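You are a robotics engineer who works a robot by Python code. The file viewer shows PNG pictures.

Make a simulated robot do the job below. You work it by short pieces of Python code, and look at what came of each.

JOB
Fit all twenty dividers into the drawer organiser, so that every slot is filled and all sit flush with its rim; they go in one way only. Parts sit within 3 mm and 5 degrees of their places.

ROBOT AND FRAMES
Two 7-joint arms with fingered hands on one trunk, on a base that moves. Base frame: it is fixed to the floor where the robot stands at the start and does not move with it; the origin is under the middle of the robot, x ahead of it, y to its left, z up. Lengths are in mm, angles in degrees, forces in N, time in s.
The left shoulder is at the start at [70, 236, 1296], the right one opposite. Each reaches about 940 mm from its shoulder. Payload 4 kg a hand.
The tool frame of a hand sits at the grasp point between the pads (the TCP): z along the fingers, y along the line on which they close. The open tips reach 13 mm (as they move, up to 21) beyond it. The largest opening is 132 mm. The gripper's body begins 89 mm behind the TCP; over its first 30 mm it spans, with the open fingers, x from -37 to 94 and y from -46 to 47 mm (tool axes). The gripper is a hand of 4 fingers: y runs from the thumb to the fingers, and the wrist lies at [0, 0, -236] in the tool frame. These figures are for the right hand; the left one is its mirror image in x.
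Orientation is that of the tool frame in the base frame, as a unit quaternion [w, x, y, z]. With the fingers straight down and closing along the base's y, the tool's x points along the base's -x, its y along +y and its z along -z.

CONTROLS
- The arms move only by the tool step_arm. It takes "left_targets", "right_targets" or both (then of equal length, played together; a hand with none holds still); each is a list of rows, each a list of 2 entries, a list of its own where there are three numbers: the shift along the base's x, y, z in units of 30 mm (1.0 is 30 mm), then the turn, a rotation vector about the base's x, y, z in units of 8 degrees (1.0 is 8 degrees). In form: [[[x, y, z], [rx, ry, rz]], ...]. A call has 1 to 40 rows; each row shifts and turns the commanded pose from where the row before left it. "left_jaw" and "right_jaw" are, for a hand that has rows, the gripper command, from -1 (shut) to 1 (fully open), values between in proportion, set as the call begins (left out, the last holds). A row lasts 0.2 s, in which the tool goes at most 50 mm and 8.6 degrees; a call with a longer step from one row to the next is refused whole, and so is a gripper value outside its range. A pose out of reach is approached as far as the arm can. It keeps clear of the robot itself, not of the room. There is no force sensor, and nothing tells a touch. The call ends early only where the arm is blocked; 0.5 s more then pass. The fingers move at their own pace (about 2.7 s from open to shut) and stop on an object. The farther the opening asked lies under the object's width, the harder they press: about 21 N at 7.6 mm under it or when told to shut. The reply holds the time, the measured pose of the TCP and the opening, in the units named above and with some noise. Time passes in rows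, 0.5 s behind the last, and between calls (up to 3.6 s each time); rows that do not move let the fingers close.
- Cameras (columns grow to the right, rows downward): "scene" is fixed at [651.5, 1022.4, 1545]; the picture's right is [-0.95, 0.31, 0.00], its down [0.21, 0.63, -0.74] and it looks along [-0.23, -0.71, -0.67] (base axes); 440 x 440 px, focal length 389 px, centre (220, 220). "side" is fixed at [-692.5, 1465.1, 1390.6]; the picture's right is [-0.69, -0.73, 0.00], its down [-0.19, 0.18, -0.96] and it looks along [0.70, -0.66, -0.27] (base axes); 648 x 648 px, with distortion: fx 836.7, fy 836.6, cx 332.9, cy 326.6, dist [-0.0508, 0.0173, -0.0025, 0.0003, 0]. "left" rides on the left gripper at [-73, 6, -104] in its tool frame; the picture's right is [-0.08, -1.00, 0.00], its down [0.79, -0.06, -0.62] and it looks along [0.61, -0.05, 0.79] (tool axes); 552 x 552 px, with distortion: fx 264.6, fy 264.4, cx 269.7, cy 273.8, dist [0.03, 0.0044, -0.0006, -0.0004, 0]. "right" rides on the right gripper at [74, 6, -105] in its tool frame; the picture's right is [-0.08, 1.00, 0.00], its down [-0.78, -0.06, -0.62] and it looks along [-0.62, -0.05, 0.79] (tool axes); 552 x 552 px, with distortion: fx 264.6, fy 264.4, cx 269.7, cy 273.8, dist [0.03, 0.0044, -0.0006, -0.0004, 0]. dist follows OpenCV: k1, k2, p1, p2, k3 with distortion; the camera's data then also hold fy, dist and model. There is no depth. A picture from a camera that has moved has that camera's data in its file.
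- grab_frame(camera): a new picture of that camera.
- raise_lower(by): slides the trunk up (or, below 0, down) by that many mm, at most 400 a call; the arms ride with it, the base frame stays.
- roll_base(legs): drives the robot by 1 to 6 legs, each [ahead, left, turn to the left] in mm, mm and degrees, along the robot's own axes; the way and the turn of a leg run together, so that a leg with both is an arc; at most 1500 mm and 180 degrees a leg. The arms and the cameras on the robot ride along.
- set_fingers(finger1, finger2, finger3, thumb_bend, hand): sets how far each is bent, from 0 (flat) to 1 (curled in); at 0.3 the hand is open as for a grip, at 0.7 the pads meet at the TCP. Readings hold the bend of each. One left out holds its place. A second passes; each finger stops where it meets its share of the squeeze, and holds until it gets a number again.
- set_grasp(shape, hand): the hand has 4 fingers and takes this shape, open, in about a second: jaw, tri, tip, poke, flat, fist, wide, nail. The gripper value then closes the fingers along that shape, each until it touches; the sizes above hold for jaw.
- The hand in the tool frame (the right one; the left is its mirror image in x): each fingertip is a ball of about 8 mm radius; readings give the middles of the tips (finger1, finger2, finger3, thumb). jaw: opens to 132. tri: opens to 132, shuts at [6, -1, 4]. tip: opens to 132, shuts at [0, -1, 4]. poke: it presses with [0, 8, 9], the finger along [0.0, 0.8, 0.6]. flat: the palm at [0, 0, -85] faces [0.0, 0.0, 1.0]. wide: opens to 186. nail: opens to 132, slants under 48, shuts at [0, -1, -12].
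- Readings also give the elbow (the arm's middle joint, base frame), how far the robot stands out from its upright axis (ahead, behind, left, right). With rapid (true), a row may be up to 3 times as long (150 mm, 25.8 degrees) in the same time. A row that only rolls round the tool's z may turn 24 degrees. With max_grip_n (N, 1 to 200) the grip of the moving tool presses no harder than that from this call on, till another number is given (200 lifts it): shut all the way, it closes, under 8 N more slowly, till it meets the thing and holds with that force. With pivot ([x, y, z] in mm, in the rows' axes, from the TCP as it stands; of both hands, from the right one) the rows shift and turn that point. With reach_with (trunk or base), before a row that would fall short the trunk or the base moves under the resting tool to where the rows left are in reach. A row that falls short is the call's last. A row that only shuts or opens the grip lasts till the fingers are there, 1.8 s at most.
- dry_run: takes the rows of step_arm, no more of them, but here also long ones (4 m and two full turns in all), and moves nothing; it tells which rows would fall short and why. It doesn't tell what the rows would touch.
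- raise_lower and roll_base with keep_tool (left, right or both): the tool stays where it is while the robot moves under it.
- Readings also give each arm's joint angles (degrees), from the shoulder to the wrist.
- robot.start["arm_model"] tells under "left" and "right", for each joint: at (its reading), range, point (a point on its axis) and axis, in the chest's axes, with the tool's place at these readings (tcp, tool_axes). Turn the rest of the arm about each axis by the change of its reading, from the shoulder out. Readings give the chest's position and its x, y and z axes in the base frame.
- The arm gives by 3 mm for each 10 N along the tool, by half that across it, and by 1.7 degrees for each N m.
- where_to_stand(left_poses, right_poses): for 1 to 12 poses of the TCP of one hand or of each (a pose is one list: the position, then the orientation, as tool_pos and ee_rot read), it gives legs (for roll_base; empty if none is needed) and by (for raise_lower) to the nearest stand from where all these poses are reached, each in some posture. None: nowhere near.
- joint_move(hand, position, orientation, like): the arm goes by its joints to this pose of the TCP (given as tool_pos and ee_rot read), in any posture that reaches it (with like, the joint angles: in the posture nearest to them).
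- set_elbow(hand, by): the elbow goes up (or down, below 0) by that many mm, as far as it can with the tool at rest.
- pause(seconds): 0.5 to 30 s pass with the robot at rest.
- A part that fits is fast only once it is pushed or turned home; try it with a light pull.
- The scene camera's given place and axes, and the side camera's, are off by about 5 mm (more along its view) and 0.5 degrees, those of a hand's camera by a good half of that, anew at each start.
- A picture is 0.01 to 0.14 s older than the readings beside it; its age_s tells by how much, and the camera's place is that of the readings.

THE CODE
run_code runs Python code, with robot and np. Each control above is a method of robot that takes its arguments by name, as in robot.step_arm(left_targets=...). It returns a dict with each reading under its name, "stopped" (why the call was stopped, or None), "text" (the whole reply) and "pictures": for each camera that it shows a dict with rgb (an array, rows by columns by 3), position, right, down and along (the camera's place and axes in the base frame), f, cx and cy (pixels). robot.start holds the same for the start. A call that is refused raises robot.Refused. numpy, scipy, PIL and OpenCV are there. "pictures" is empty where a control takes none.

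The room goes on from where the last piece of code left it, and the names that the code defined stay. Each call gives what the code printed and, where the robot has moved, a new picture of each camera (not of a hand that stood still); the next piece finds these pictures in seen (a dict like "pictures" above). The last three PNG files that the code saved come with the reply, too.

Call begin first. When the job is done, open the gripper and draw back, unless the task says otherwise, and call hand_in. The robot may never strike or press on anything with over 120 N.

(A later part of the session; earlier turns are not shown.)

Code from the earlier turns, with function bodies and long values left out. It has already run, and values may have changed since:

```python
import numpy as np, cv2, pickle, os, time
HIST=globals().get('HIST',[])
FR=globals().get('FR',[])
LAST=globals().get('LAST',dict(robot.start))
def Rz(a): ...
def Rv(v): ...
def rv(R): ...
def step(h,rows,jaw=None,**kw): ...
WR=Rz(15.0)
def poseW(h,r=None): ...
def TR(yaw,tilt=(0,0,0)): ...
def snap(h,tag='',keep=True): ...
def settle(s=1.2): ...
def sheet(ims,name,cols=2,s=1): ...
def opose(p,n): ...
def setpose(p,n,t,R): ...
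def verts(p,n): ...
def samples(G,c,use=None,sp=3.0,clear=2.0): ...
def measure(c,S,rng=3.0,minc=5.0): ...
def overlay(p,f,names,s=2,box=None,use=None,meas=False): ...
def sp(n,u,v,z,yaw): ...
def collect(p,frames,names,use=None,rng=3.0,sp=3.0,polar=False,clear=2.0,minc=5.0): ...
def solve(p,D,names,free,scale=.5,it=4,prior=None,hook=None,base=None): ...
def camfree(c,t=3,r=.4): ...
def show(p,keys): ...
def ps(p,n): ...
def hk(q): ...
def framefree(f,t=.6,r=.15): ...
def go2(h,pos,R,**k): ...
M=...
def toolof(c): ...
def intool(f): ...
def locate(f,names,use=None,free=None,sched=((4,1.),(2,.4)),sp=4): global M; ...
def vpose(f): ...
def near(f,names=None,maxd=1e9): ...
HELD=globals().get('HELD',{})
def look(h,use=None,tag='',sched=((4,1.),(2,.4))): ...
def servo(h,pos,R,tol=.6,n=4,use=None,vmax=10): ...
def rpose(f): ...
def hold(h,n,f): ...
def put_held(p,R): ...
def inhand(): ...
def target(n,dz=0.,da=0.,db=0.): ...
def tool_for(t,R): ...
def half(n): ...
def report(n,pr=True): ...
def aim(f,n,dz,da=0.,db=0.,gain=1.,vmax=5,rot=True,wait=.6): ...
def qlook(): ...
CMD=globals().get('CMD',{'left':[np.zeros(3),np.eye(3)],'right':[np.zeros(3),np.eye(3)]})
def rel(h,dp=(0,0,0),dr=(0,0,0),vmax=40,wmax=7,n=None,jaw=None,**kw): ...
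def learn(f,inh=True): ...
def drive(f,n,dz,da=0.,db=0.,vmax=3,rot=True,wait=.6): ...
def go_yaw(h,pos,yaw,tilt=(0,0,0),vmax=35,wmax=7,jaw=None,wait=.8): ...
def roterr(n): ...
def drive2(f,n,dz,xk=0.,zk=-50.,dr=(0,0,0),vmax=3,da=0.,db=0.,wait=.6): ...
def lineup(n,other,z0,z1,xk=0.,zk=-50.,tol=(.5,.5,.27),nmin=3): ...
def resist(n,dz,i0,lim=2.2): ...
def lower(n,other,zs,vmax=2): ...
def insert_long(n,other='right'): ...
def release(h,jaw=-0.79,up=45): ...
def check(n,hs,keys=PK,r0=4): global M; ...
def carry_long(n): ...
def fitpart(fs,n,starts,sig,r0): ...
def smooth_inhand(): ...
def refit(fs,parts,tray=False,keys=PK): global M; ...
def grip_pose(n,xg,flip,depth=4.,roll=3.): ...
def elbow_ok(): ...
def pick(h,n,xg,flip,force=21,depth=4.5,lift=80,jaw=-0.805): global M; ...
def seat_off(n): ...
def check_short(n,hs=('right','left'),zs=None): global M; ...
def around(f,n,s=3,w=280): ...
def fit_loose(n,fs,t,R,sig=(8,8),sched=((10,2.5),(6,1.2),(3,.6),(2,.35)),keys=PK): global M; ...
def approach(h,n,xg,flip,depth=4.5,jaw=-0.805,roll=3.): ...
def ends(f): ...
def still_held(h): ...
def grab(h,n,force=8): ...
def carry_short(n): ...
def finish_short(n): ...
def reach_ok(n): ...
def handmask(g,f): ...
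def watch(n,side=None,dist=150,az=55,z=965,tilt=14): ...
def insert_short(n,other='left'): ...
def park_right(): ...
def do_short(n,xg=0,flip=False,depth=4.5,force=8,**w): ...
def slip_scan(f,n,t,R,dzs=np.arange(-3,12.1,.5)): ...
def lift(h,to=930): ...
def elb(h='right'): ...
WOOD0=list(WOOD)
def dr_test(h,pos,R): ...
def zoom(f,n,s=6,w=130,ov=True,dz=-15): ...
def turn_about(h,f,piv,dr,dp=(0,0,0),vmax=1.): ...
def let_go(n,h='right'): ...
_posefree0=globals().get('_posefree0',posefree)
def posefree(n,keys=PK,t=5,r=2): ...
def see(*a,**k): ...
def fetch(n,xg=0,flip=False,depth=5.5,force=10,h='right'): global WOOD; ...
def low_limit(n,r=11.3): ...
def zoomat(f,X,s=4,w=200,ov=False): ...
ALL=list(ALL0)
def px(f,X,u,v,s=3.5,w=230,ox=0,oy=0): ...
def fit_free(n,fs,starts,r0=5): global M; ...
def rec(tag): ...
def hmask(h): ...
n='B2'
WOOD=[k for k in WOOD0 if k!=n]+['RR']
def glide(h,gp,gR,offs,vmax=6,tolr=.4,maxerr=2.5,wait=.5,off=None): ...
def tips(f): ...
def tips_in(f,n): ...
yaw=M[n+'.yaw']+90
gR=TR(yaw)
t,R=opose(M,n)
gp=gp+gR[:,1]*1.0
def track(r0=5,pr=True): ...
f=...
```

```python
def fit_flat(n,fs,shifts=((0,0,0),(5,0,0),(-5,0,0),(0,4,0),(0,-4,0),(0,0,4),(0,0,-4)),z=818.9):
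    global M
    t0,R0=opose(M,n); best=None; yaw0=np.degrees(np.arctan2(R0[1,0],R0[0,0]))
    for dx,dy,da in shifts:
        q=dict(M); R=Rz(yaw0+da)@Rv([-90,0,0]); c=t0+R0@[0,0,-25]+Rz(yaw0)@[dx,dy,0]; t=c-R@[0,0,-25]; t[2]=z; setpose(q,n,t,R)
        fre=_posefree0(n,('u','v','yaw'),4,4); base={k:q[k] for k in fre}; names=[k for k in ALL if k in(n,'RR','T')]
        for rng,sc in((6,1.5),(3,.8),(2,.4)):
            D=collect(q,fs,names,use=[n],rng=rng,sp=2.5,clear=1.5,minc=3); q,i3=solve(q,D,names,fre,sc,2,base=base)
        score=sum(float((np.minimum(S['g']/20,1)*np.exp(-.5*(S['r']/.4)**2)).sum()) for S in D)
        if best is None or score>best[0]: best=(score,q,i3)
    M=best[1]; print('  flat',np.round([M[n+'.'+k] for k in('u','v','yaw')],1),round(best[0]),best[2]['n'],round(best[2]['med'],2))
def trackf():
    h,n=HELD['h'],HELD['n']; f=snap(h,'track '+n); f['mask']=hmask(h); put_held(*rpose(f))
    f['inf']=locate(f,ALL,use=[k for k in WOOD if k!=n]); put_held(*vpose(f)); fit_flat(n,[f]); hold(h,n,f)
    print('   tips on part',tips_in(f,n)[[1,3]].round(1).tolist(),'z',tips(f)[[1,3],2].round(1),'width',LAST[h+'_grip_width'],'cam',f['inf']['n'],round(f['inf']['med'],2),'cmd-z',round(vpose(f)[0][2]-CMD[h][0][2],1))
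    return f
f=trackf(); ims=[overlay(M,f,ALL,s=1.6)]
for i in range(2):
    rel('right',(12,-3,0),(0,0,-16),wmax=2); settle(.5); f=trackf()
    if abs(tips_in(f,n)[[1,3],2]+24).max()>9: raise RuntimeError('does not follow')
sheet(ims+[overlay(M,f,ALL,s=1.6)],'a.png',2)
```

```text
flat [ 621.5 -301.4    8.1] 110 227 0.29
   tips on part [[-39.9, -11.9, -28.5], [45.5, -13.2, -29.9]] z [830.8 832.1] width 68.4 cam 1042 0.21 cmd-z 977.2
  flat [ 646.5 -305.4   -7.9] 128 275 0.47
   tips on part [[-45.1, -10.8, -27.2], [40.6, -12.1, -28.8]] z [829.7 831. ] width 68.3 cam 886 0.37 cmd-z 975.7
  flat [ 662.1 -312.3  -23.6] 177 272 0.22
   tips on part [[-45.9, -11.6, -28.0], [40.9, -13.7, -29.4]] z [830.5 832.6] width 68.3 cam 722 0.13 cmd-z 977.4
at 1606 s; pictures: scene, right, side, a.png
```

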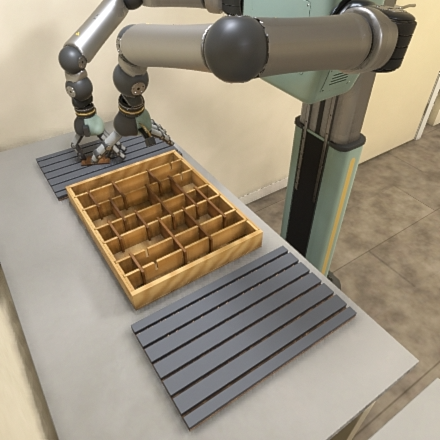

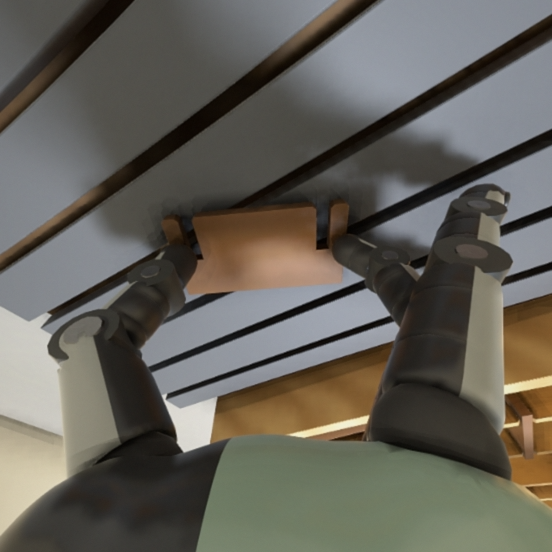

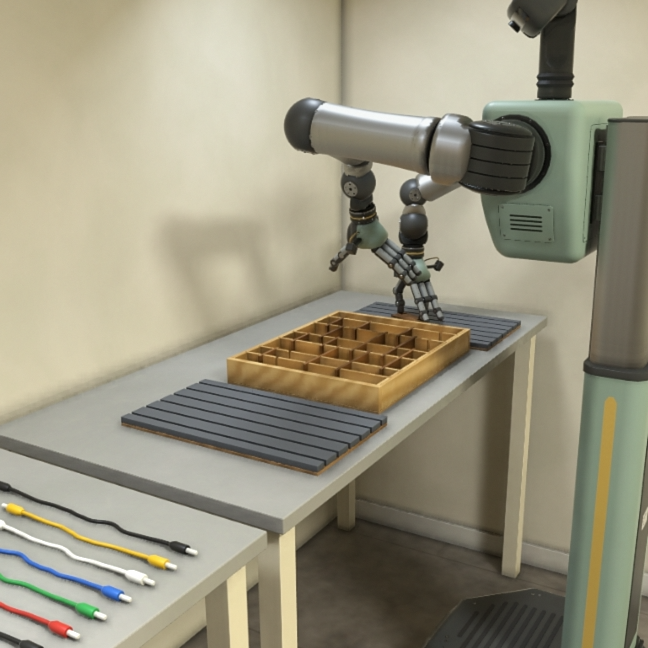

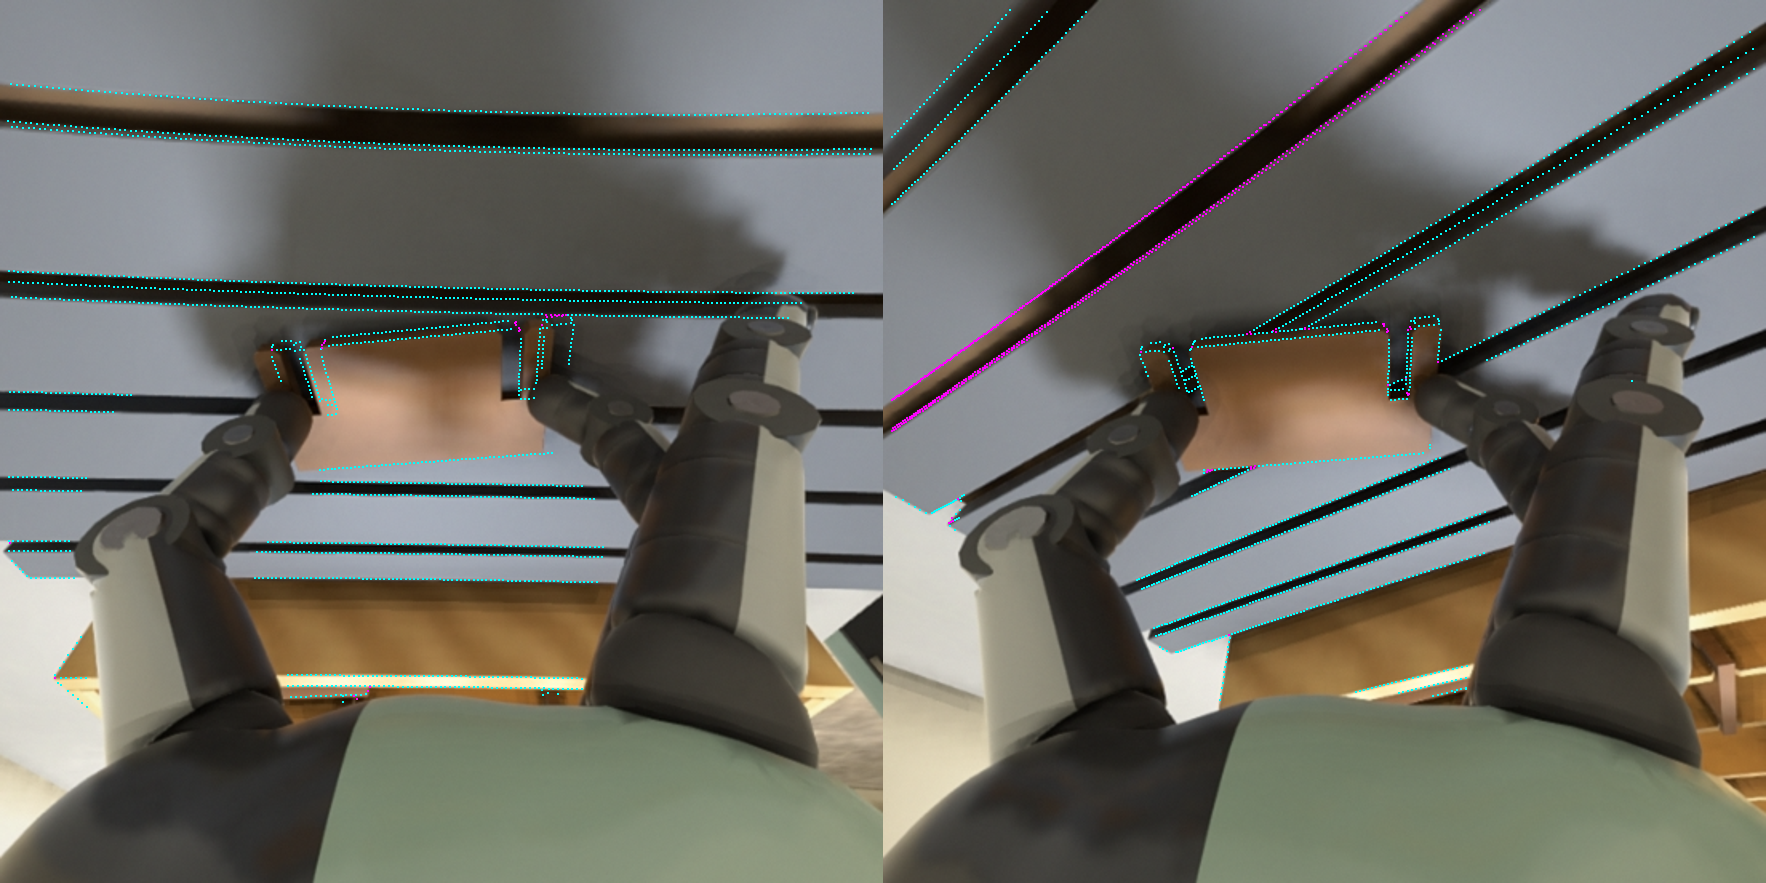

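```python
for i in range(6):
    da=-26 if i<5 else (-179-((M[n+'.yaw']+270)%360-270))
    rel('right',(-8,-8,0),(0,0,da),wmax=2.5); settle(.5); f=trackf()
    if abs(tips_in(f,n)[[1,3],2]+26).max()>10: raise RuntimeError('does not follow')
print(LAST['right_joint angles'],elb())
sheet([overlay(M,f,ALL,s=1.6)],'a.png',2)
```

```text
flat [ 665.3 -330.4  -49.6] 169 276 0.25
   tips on part [[-45.4, -13.4, -28.0], [40.9, -13.4, -30.8]] z [832.3 832.3] width 68.6 cam 1198 0.16 cmd-z 977.5
  flat [ 661.3 -351.3  -75.4] 165 272 0.29
   tips on part [[-45.3, -13.5, -28.0], [41.0, -13.7, -30.9]] z [832.4 832.6] width 68.6 cam 892 0.12 cmd-z 977.7
  flat [ 651.1 -372.1 -101.1] 155 270 0.19
   tips on part [[-45.8, -12.6, -27.4], [41.4, -13.5, -31.3]] z [831.5 832.4] width 68.7 cam 1151 0.12 cmd-z 977.6
  flat [ 635.1 -390.9 -127. ] 175 268 0.21
   tips on part [[-45.7, -12.6, -27.3], [41.4, -13.5, -31.5]] z [831.5 832.4] width 68.7 cam 900 0.19 cmd-z 977.7
  flat [ 615.6 -405.8 -152.6] 184 275 0.21
   tips on part [[-45.4, -12.6, -27.2], [41.7, -13.4, -31.7]] z [831.5 832.3] width 68.5 cam 832 0.17 cmd-z 977.6
  flat [ 594.2 -415.  -179.3] 161 234 0.17
   tips on part [[-45.9, -12.0, -27.5], [41.5, -13.6, -31.8]] z [830.9 832.5] width 68.5 cam 869 0.2 cmd-z 977.8
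[74.5, 67.3, -96.3, 90.2, -69.0, -6.1, 113.7] [ 345.71 -472.79 1255.2 ]
at 1625 s; pictures: scene, right, side, a.png
```

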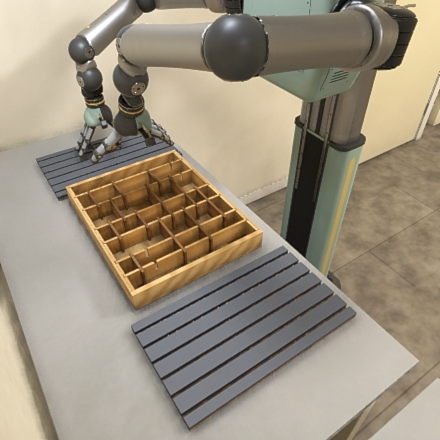

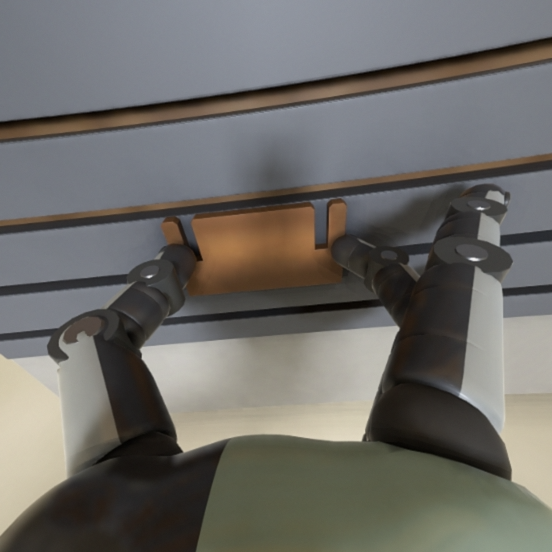

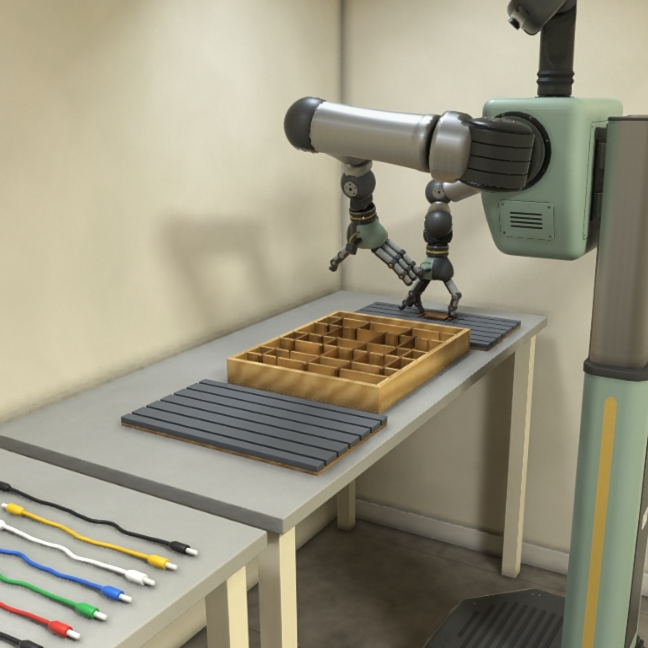

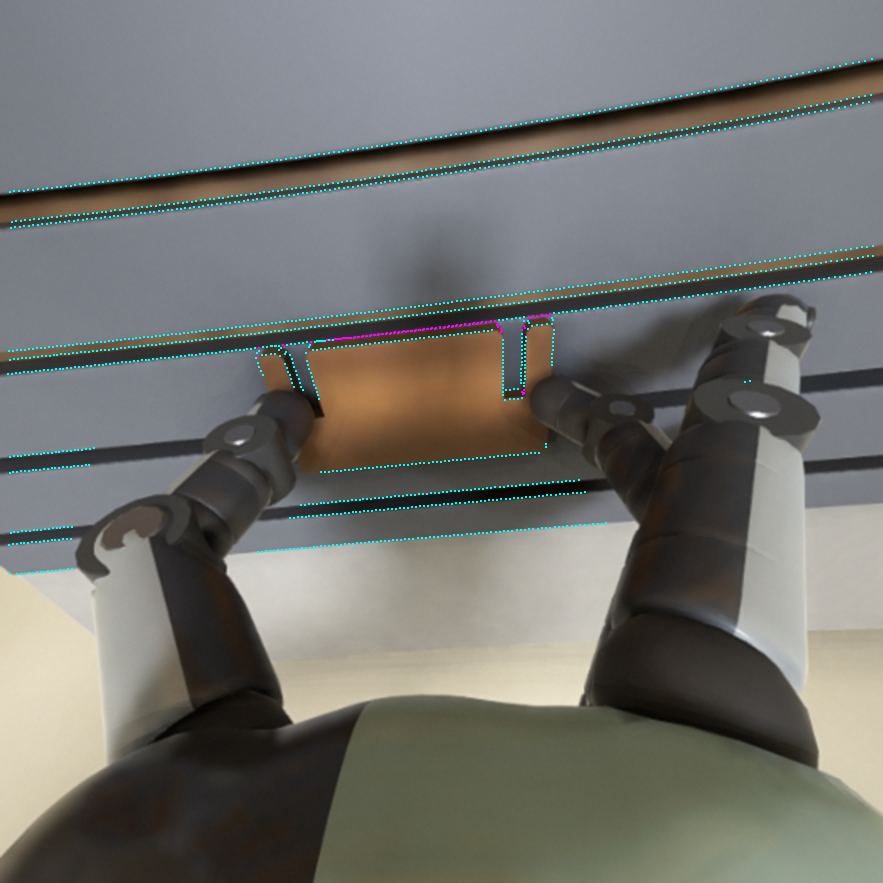

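```python
def overhang():
    t,R=opose(M,'RR'); V=(verts(M,'B2')-t)@R; tt,RR_=opose(M,'B2')
    E=(np.array([[-45.8,0,0],[45.8,0,0]])@RR_.T+tt-t)@R; return -E[:,1]-M['RB']
print(overhang())
for goal in(-20,-5,12,19):
    rel('right',(0,-(goal-overhang().mean()),0),vmax=2.5); settle(.5); f=trackf(); print(overhang())
    if abs(tips_in(f,n)[[1,3],2]+28).max()>9: raise RuntimeError('does not follow')
sheet([overlay(M,f,ALL,s=1.6)],'a.png',2)
```

```text
[-50.47 -50.98]
  flat [ 593.3 -444.4 -179.7] 192 278 0.16
   tips on part [[-44.5, -13.1, -27.9], [41.0, -13.7, -31.3]] z [832.  832.6] width 68.2 cam 724 0.16 cmd-z 977.9
[-20.83 -22.01]
  flat [ 592.4 -462.4 -179.7] 156 272 0.2
   tips on part [[-44.6, -13.1, -27.8], [41.0, -14.1, -31.3]] z [832. 833.] width 68.2 cam 433 0.13 cmd-z 978.2
[-2.8  -4.04]
  flat [ 592.8 -476.8 -179.7] 190 273 0.24
   tips on part [[-45.5, -12.5, -27.0], [40.9, -13.6, -31.1]] z [831.4 832.5] width 68.2 cam 598 0.18 cmd-z 977.8
[11.63 10.41]
  flat [ 591.5 -485.5 -179.7] 197 276 0.23
   tips on part [[-45.5, -12.5, -27.0], [40.8, -13.6, -31.0]] z [831.4 832.5] width 68.2 cam 644 0.23 cmd-z 977.8
[20.26 19.  ]
at 1634 s; pictures: scene, right, side, a.png
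```

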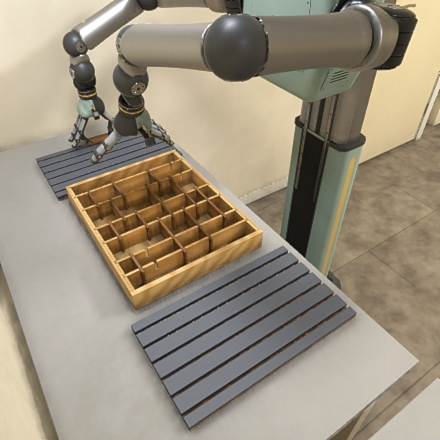

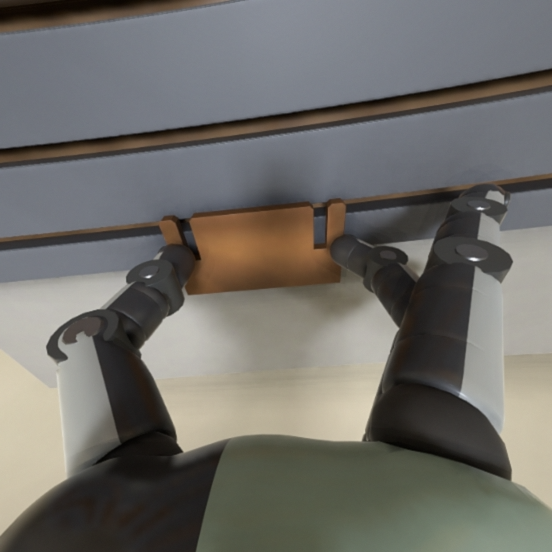

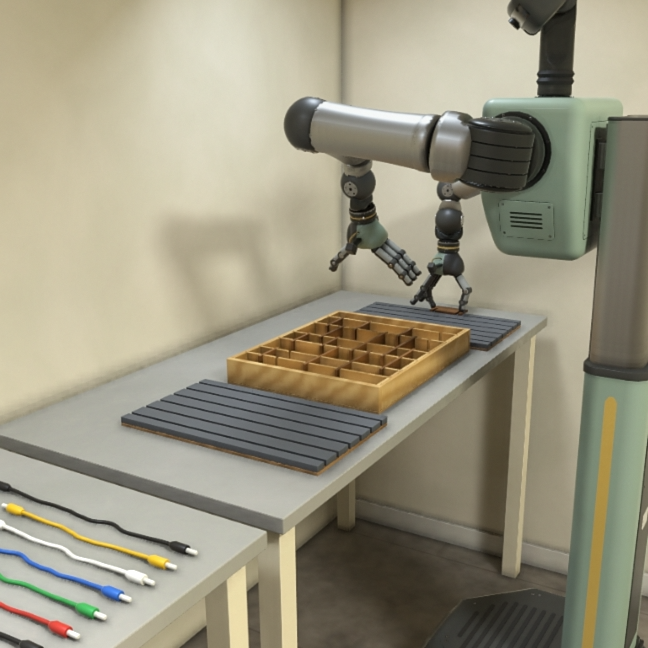

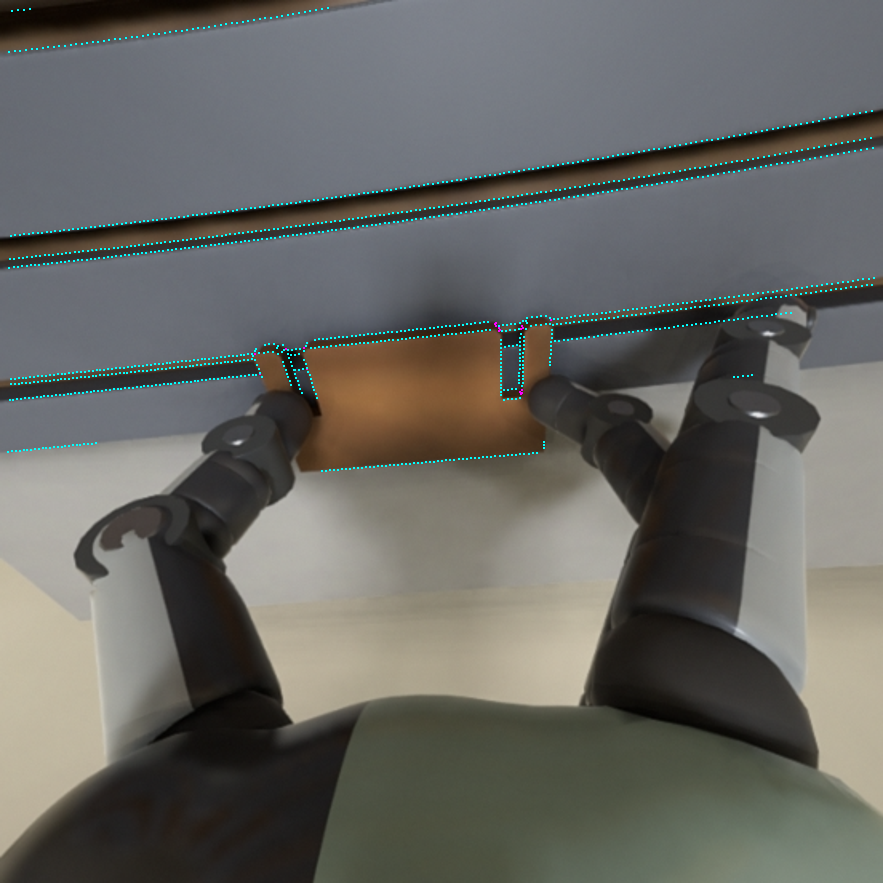

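```python
def jawv(w): return w/66-1
rel('right',(0,0,6),vmax=1.5,jaw=jawv(74)); rel('right',(0,0,20),vmax=5); HELD.clear()
rel('right',n=5,jaw=jawv(104)); settle(.8)
f1=look('right'); fit_flat(n,[f1]); print(overhang(),LAST['right_fingertips'])
t,R=opose(M,n); yaw=(M[n+'.yaw']+90+100)%360-100; print(yaw)
gR=TR(yaw,Rz(yaw)@np.array([0,10.,0])); print(gR[:,2])
pc=t+R@[0,0,-9.5]; gp=pc-gR@np.array([0,-1.2,4.5]); print(pc,gp)
f=glide('right',gp,gR,[(0,0,26),(0,0,20),(0,0,16)],vmax=5)
fit_flat(n,[f1,f]); print(overhang(),tips_in(f,n)[[1,3]],LAST['right_fingertips'])
sheet([overlay(M,f1,ALL,s=1.6),overlay(M,f,ALL,s=1.6)],'a.png',2)
```

```text
flat [ 593.3 -486.4 -180.1] 213 285 0.21
[21.54 19.71] [[24.0, 99.7, -10.0], [0.1, 59.1, 6.0], [-22.8, 103.4, -12.5], [-0.7, -61.1, 4.0]]
-90.09985219035948
[ 0.    0.17 -0.98]
[ 593.27 -476.92  818.9 ] [ 594.47 -477.7   823.33]
Traceback (most recent call last):
  File "code118", line 8, in <module>
    f=glide('right',gp,gR,[(0,0,26),(0,0,20),(0,0,16)],vmax=5)
RuntimeError: off course [-1.35  0.98  6.87]
at 1643 s; pictures: scene, right, side
```

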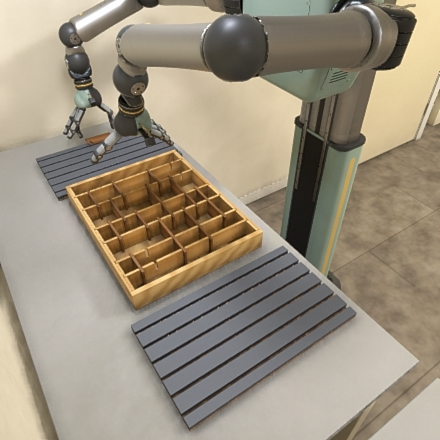

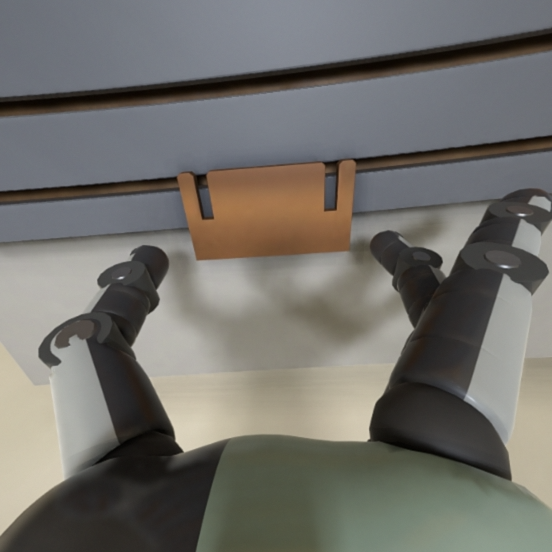

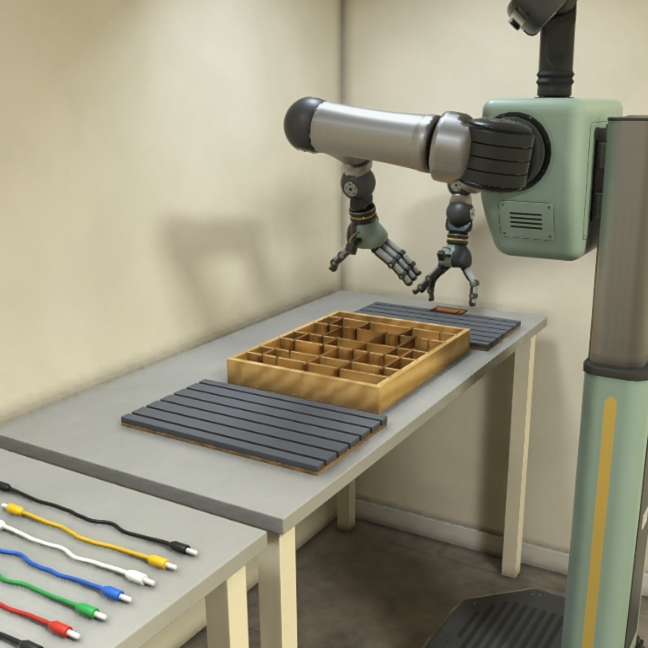

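```python
for f in FR[-4:]:
    print(f['tag'],'vision',vpose(f)[0],rv(vpose(f)[1]@gR.T),'read',poseW('right',f['rd'])[0],rv(poseW('right',f['rd'])[1]@gR.T),f['inf']['n'],round(f['inf']['med'],2),f['rd']['right_joint angles'])
for r in HIST[-7:]: print(r['clock'],poseW('right',r)[0],r.get('stopped'),[k for k in r if 'reach' in k],r['chest position'])
sheet([overlay(M,FR[-2],ALL,s=1.6),overlay(M,FR[-1],ALL,s=1.6)],'a.png',2)
```

```text
vision [ 598.27 -456.15  858.96] [-9.98 -0.13 -1.42] read [ 598.15 -456.05  858.  ] [-9.93  0.05 -1.42] 747 0.16 [76.2, 71.2, -94.5, 82.6, -71.6, -2.2, 102.9]
 vision [ 598.27 -456.15  858.95] [-9.98 -0.13 -1.42] read [ 598.15 -456.05  858.  ] [-9.93  0.05 -1.42] 749 0.16 [76.2, 71.2, -94.5, 82.6, -71.6, -2.2, 102.9]
 vision [ 597.39 -480.29  842.52] [-0.37  0.05  0.04] read [ 595.59 -479.49  848.7 ] [-0.41  0.13  0.04] 530 0.23 [76.8, 70.8, -98.2, 70.8, -68.6, 12.2, 91.1]
 vision [ 593.12 -476.72  850.21] [-0.38 -0.02  0.05] read [ 593.88 -475.82  850.7 ] [-0.41  0.13  0.04] 557 0.14 [76.8, 71.5, -98.0, 72.3, -68.7, 11.7, 91.8]
1636.9 [ 598.13 -455.74  857.6 ] None [] [100.6, 98.8, 1300.0]
1638.8 [ 598.15 -456.05  858.  ] None [] [100.6, 98.8, 1300.0]
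1639.6 [ 598.15 -456.05  858.  ] None [] [100.6, 98.8, 1300.0]
1641.1 [ 595.37 -479.53  848.3 ] None [] [101.8, 98.0, 1299.2]
1641.6 [ 595.59 -479.49  848.7 ] None [] [101.8, 98.0, 1299.2]
1642.2 [ 593.16 -475.83  849.9 ] None [] [101.5, 98.0, 1299.2]
1642.7 [ 593.88 -475.82  850.7 ] None [] [101.7, 98.0, 1299.2]
at 1643 s; pictures: a.png
```

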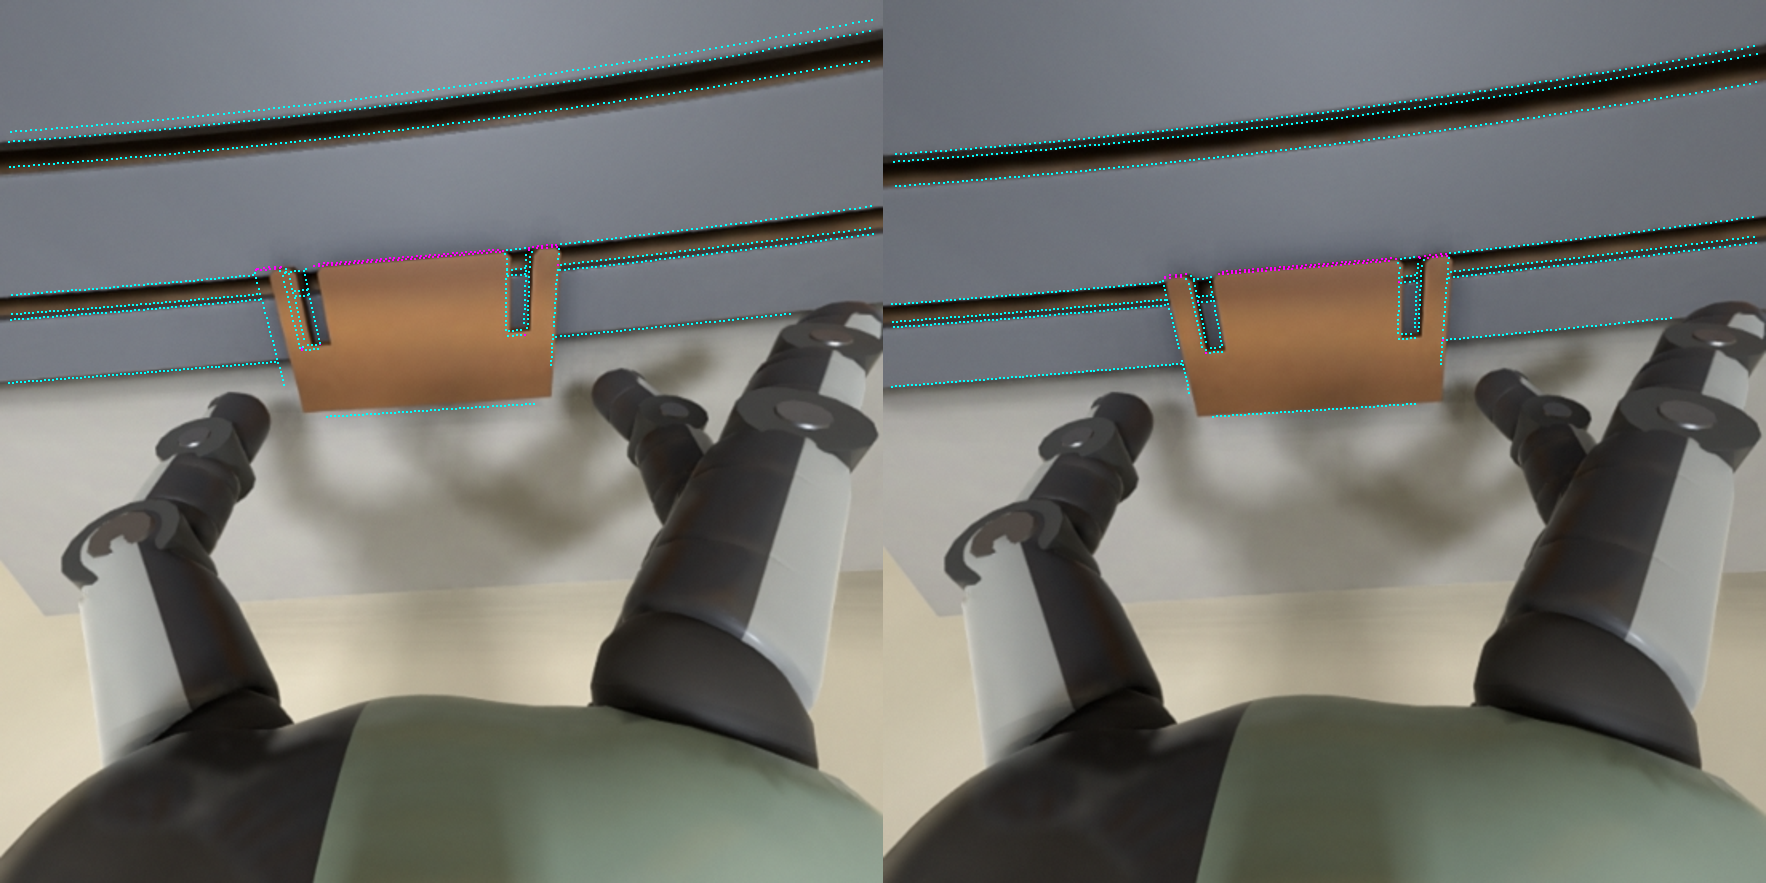

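```python
_look0=globals().get('_look0',look)
def look(h,use=None,tag='',sched=((4,1.),(2,.4))):
    f=_look0(h,use,tag,sched)
    if np.abs(vpose(f)[0]-poseW(h)[0]).max()>3.2:
        print('  fix rejected',vpose(f)[0]-poseW(h)[0]); f=_look0(h,use,tag,((2.5,.7),(1.5,.4)))
        if np.abs(vpose(f)[0]-poseW(h)[0]).max()>3.2: raise RuntimeError('fix disagrees with the readings %s'%(vpose(f)[0]-poseW(h)[0]))
    return f
fit_flat(n,[f1,FR[-1]]); print(overhang())
WOOD=WOOD0+['RR']
t,R=opose(M,n); pc=t+R@[0,0,-10]; gp=pc-gR@np.array([0,-1.2,4.6])
f=glide('right',gp,gR,[(0,0,17),(0,0,12),(0,0,5),(0,0,0)],vmax=4)
print(tips_in(f,n)[[1,3]],tips(f),LAST['right_fingertips'])
sheet([overlay(M,f,ALL,s=1.6)],'a.png',2)
```

```text
flat [ 594.1 -486.3  179.7] 281 491 0.31
[21.66 19.45]
 at [-0.03  0.45 -0.02] [-0.15  0.17  0.1 ] fit 784 0.17
[[-60.24   1.56 -11.11]
 [ 61.15  -1.06  -9.93]] [[ 695.02 -454.76  837.07]
 [ 654.36 -475.57  817.34]
 [ 698.7  -501.29  831.52]
 [ 532.97 -476.05  819.96]] [[24.0, 99.7, -10.0], [0.1, 59.1, 6.0], [-22.8, 103.4, -12.5], [0.0, -62.3, 3.7]]
at 1648 s; pictures: scene, right, side, a.png
```

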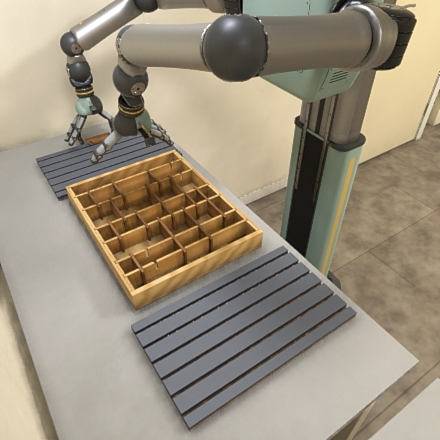

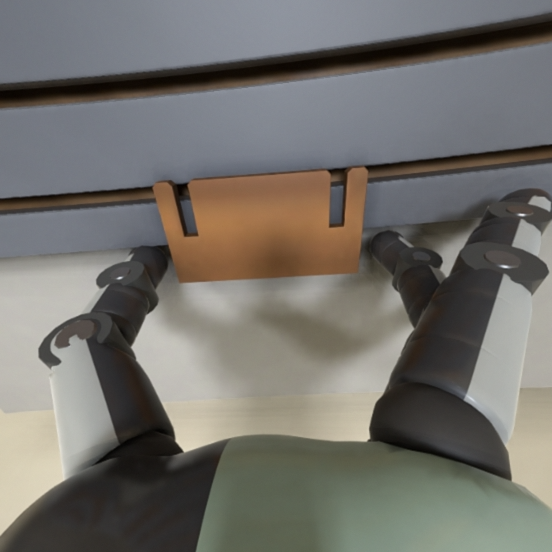

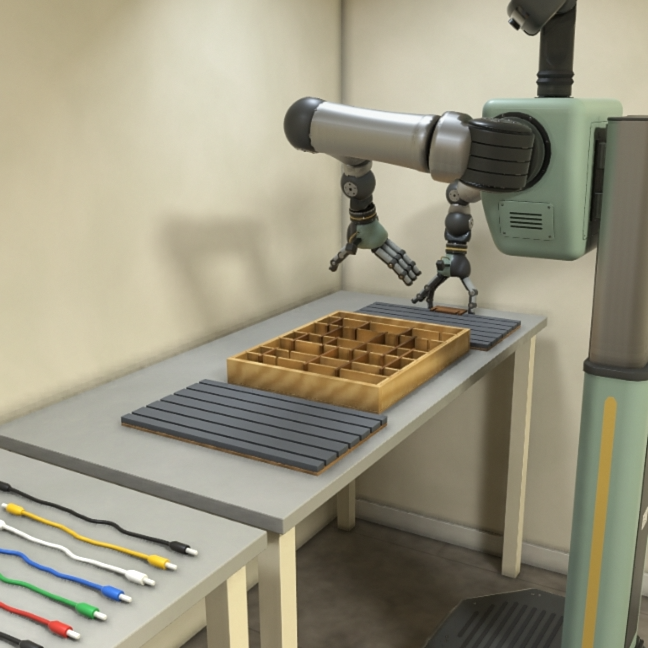

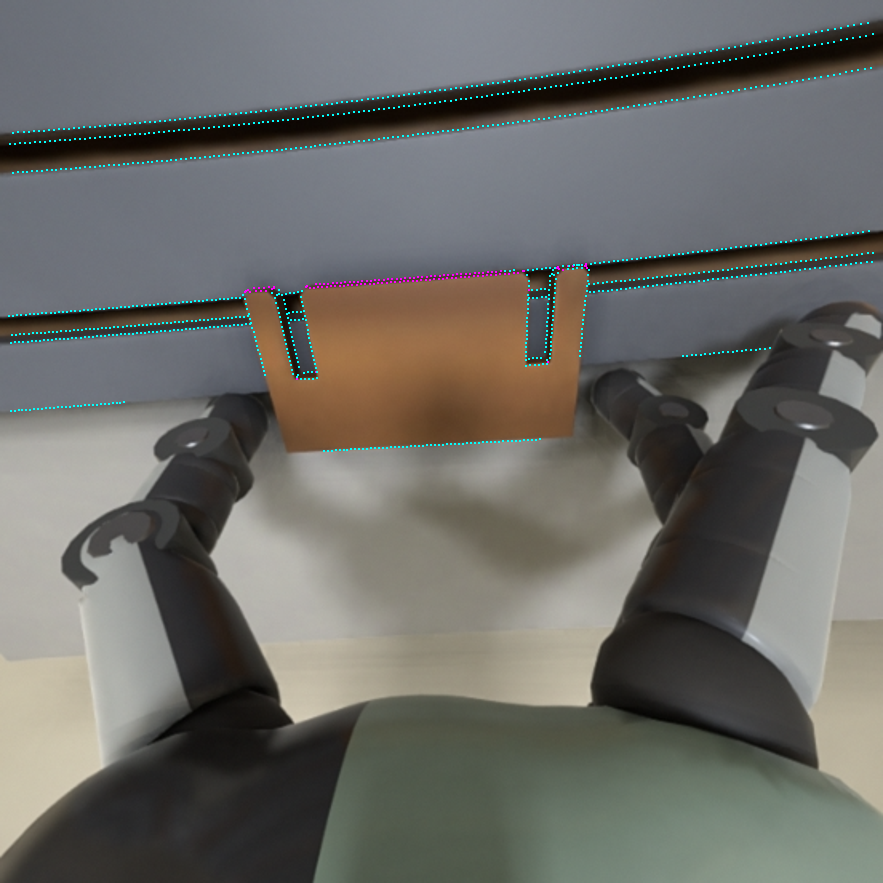

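```python
rel('right',n=10,jaw=-1,max_grip_n=8); settle(1.)
f=look('right'); hold('right',n,f); WOOD=[k for k in WOOD0 if k!=n]+['RR']
f=track(r0=3); print(LAST['right_fingertips']); ims=[overlay(M,f,ALL,s=1.6)]
rel('right',(0,0,4),vmax=1); settle(2); f=track(r0=4); print(LAST['right_fingertips'])
sheet(ims+[overlay(M,f,ALL,s=1.6)],'a.png',2)
```

```text
[ 594.  -487.   816.   179.6   -0.7  -88.4] 146 [(178, 0.11)]
   tips on part [[-51.8, 0.7, -11.0], [53.1, -0.4, -9.1]] z [814.4 816.7] width 95.1 cam 462 0.41
[[22.9, 80.6, 3.1], [0.4, 50.3, 4.9], [-22.4, 78.7, 4.1], [-0.4, -54.6, 2.5]]
   [ 592.3 -486.2  823.6  179.9   -0.3  -89.8] 254 [(342, 0.12)]
   tips on part [[-51.7, 0.9, -10.8], [52.5, -0.8, -9.6]] z [822.4 824.6] width 95.1 cam 580 0.14
[[22.9, 77.9, 3.3], [0.4, 50.3, 4.9], [-22.4, 78.7, 4.1], [-0.4, -53.9, 2.8]]
at 1655 s; pictures: scene, right, side, a.png
```

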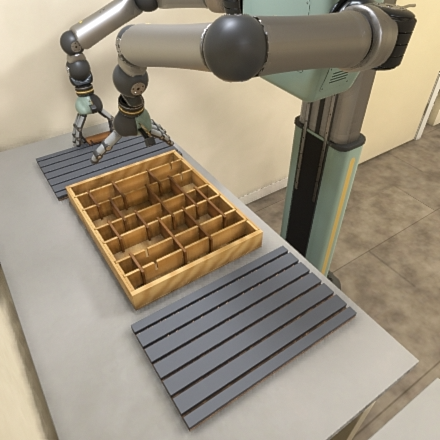

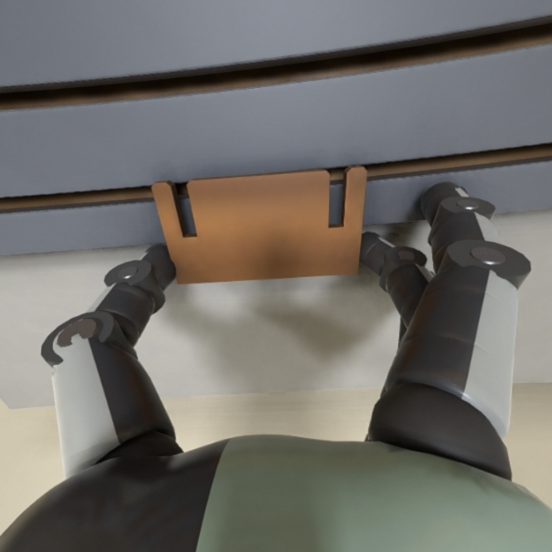

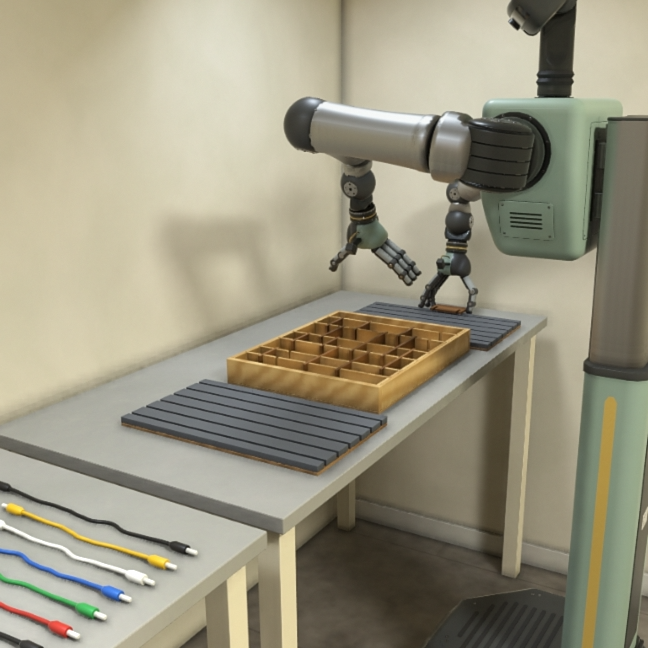

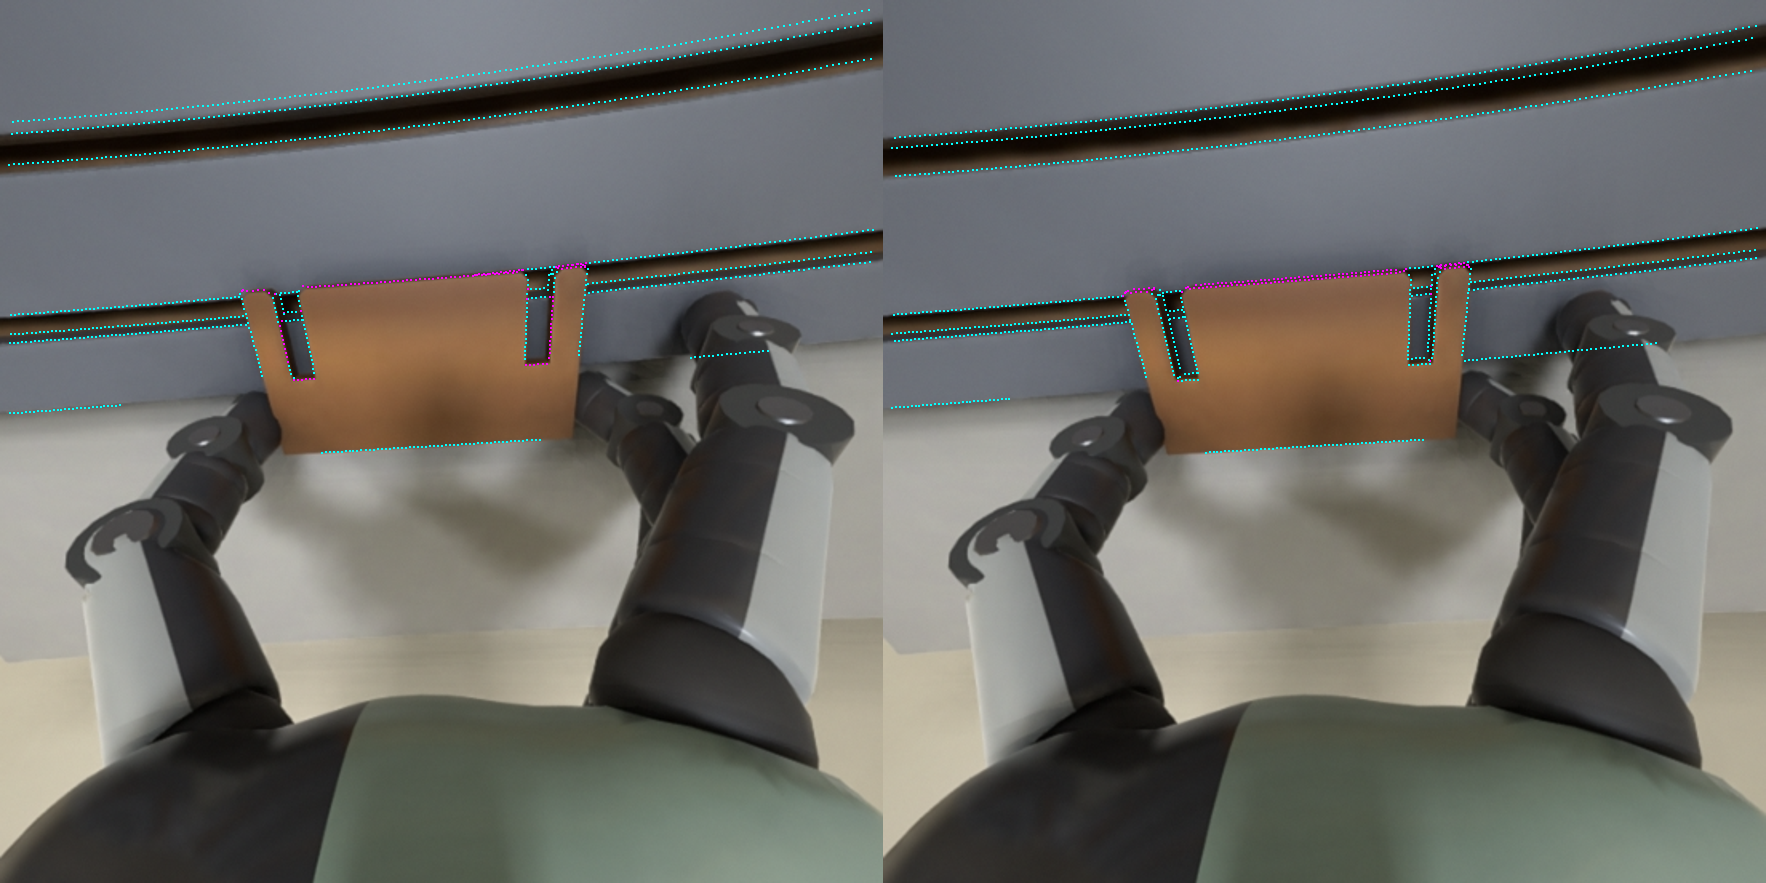

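```python
open('lib21.py','w').write('''
def pinch_c(f=None,h='right'):
    if f is None: p,R=poseW(h); T=np.array(LAST[h+'_fingertips'])@R.T+p
    else: T=tips(f)
    return (T[1]+T[3])/2
def track(r0=4,fix=True,angs=(0,),pr=True):
    global M
    h,n=HELD['h'],HELD['n']; f=snap(h,'track '+n); f['mask']=hmask(h); put_held(*rpose(f))
    if fix:
        f['inf']=locate(f,ALL,use=[k for k in WOOD if k!=n],sched=((3,1.),(2,.4)))
        if np.abs(vpose(f)[0]-rpose(f)[0]).max()>2.5:
            for k in framefree(f): M[k]=0.
    put_held(*vpose(f)); t,R=opose(M,n); c=pinch_c(f); st=[]
    for a in angs: Q=Rv(R[:,0]*a); st.append((c+Q@(t-c),Q@R))
    fit_free(n,[f],st,r0=r0); hold(h,n,f)
    if pr: print('   tips on part',tips_in(f,n)[[1,3]].round(1).tolist(),'pinch',pinch_c(f).round(1),'width',LAST[h+'_grip_width'],'roll',round(M[n+'.rol'],1))
    return f
def arc(h,piv,dr,dp=(0,0,0),n=None,keep=False,c=None):
    """carry the pinch point c about piv by dr; the hand turns with it unless keep"""
    p,R=poseW(h); n=n or int(np.ceil(np.linalg.norm(dr)/2.5)); rows=[]; c=pinch_c(h=h) if c is None else c; last=p.copy(); dr=np.asarray(dr,float)
    for i in range(1,n+1):
        Q=Rv(dr*i/n); q=(p+piv+Q@(c-piv)-c) if keep else piv+Q@(p-piv); q=q+np.asarray(dp)*i/n
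        rows.append([(WR@(q-last)/30).tolist(),(WR@(dr*(not keep)/n)/8).tolist()]); last=q
    r=step(h,rows)
    if r['stopped']: raise RuntimeError(r['stopped'])
    CMD[h]=[CMD[h][0]+last-p,(np.eye(3) if keep else Rv(dr))@CMD[h][1]]
''')
exec(open('lib21.py').read())
rel('right',(0,0,30),vmax=4); settle(.5); f=track()
ax=-opose(M,n)[1][:,0]*-1; print(ax)
arc('right',pinch_c(),np.array([-1.,0,0])*45); settle(.8); f=track(fix=False); print(poseW('right')[1][:,2],tips(f),LAST['right_joint angles'],elb())
sheet([overlay(M,f,ALL,s=1.6)],'a.png',2)
```

```text
[ 593.8 -486.9  854.6  179.8   -0.6  -89.5] 223 [(348, 0.16)]
   tips on part [[-51.7, 0.9, -10.8], [52.5, -0.4, -9.4]] pinch [ 593.4 -476.8  854.3] width 95.1 roll -89.5
[-1.    0.    0.01]
   [ 594.6 -480.7  861.   179.7   -0.2  -45.5] 227 [(343, 0.17)]
   tips on part [[-51.6, 0.7, -10.7], [52.6, -0.7, -9.4]] pinch [ 594.2 -473.5  853.9] width 95.1 roll -45.5
[-0.   -0.57 -0.82] [[ 673.85 -454.39  841.09]
 [ 646.27 -473.75  852.72]
 [ 674.7  -491.99  866.37]
 [ 542.08 -473.19  855.12]] [85.5, 56.8, -115.7, 90.9, -82.6, -31.1, 130.9] [ 401.09 -438.04 1268.2 ]
at 1662 s; pictures: scene, right, side, a.png
```

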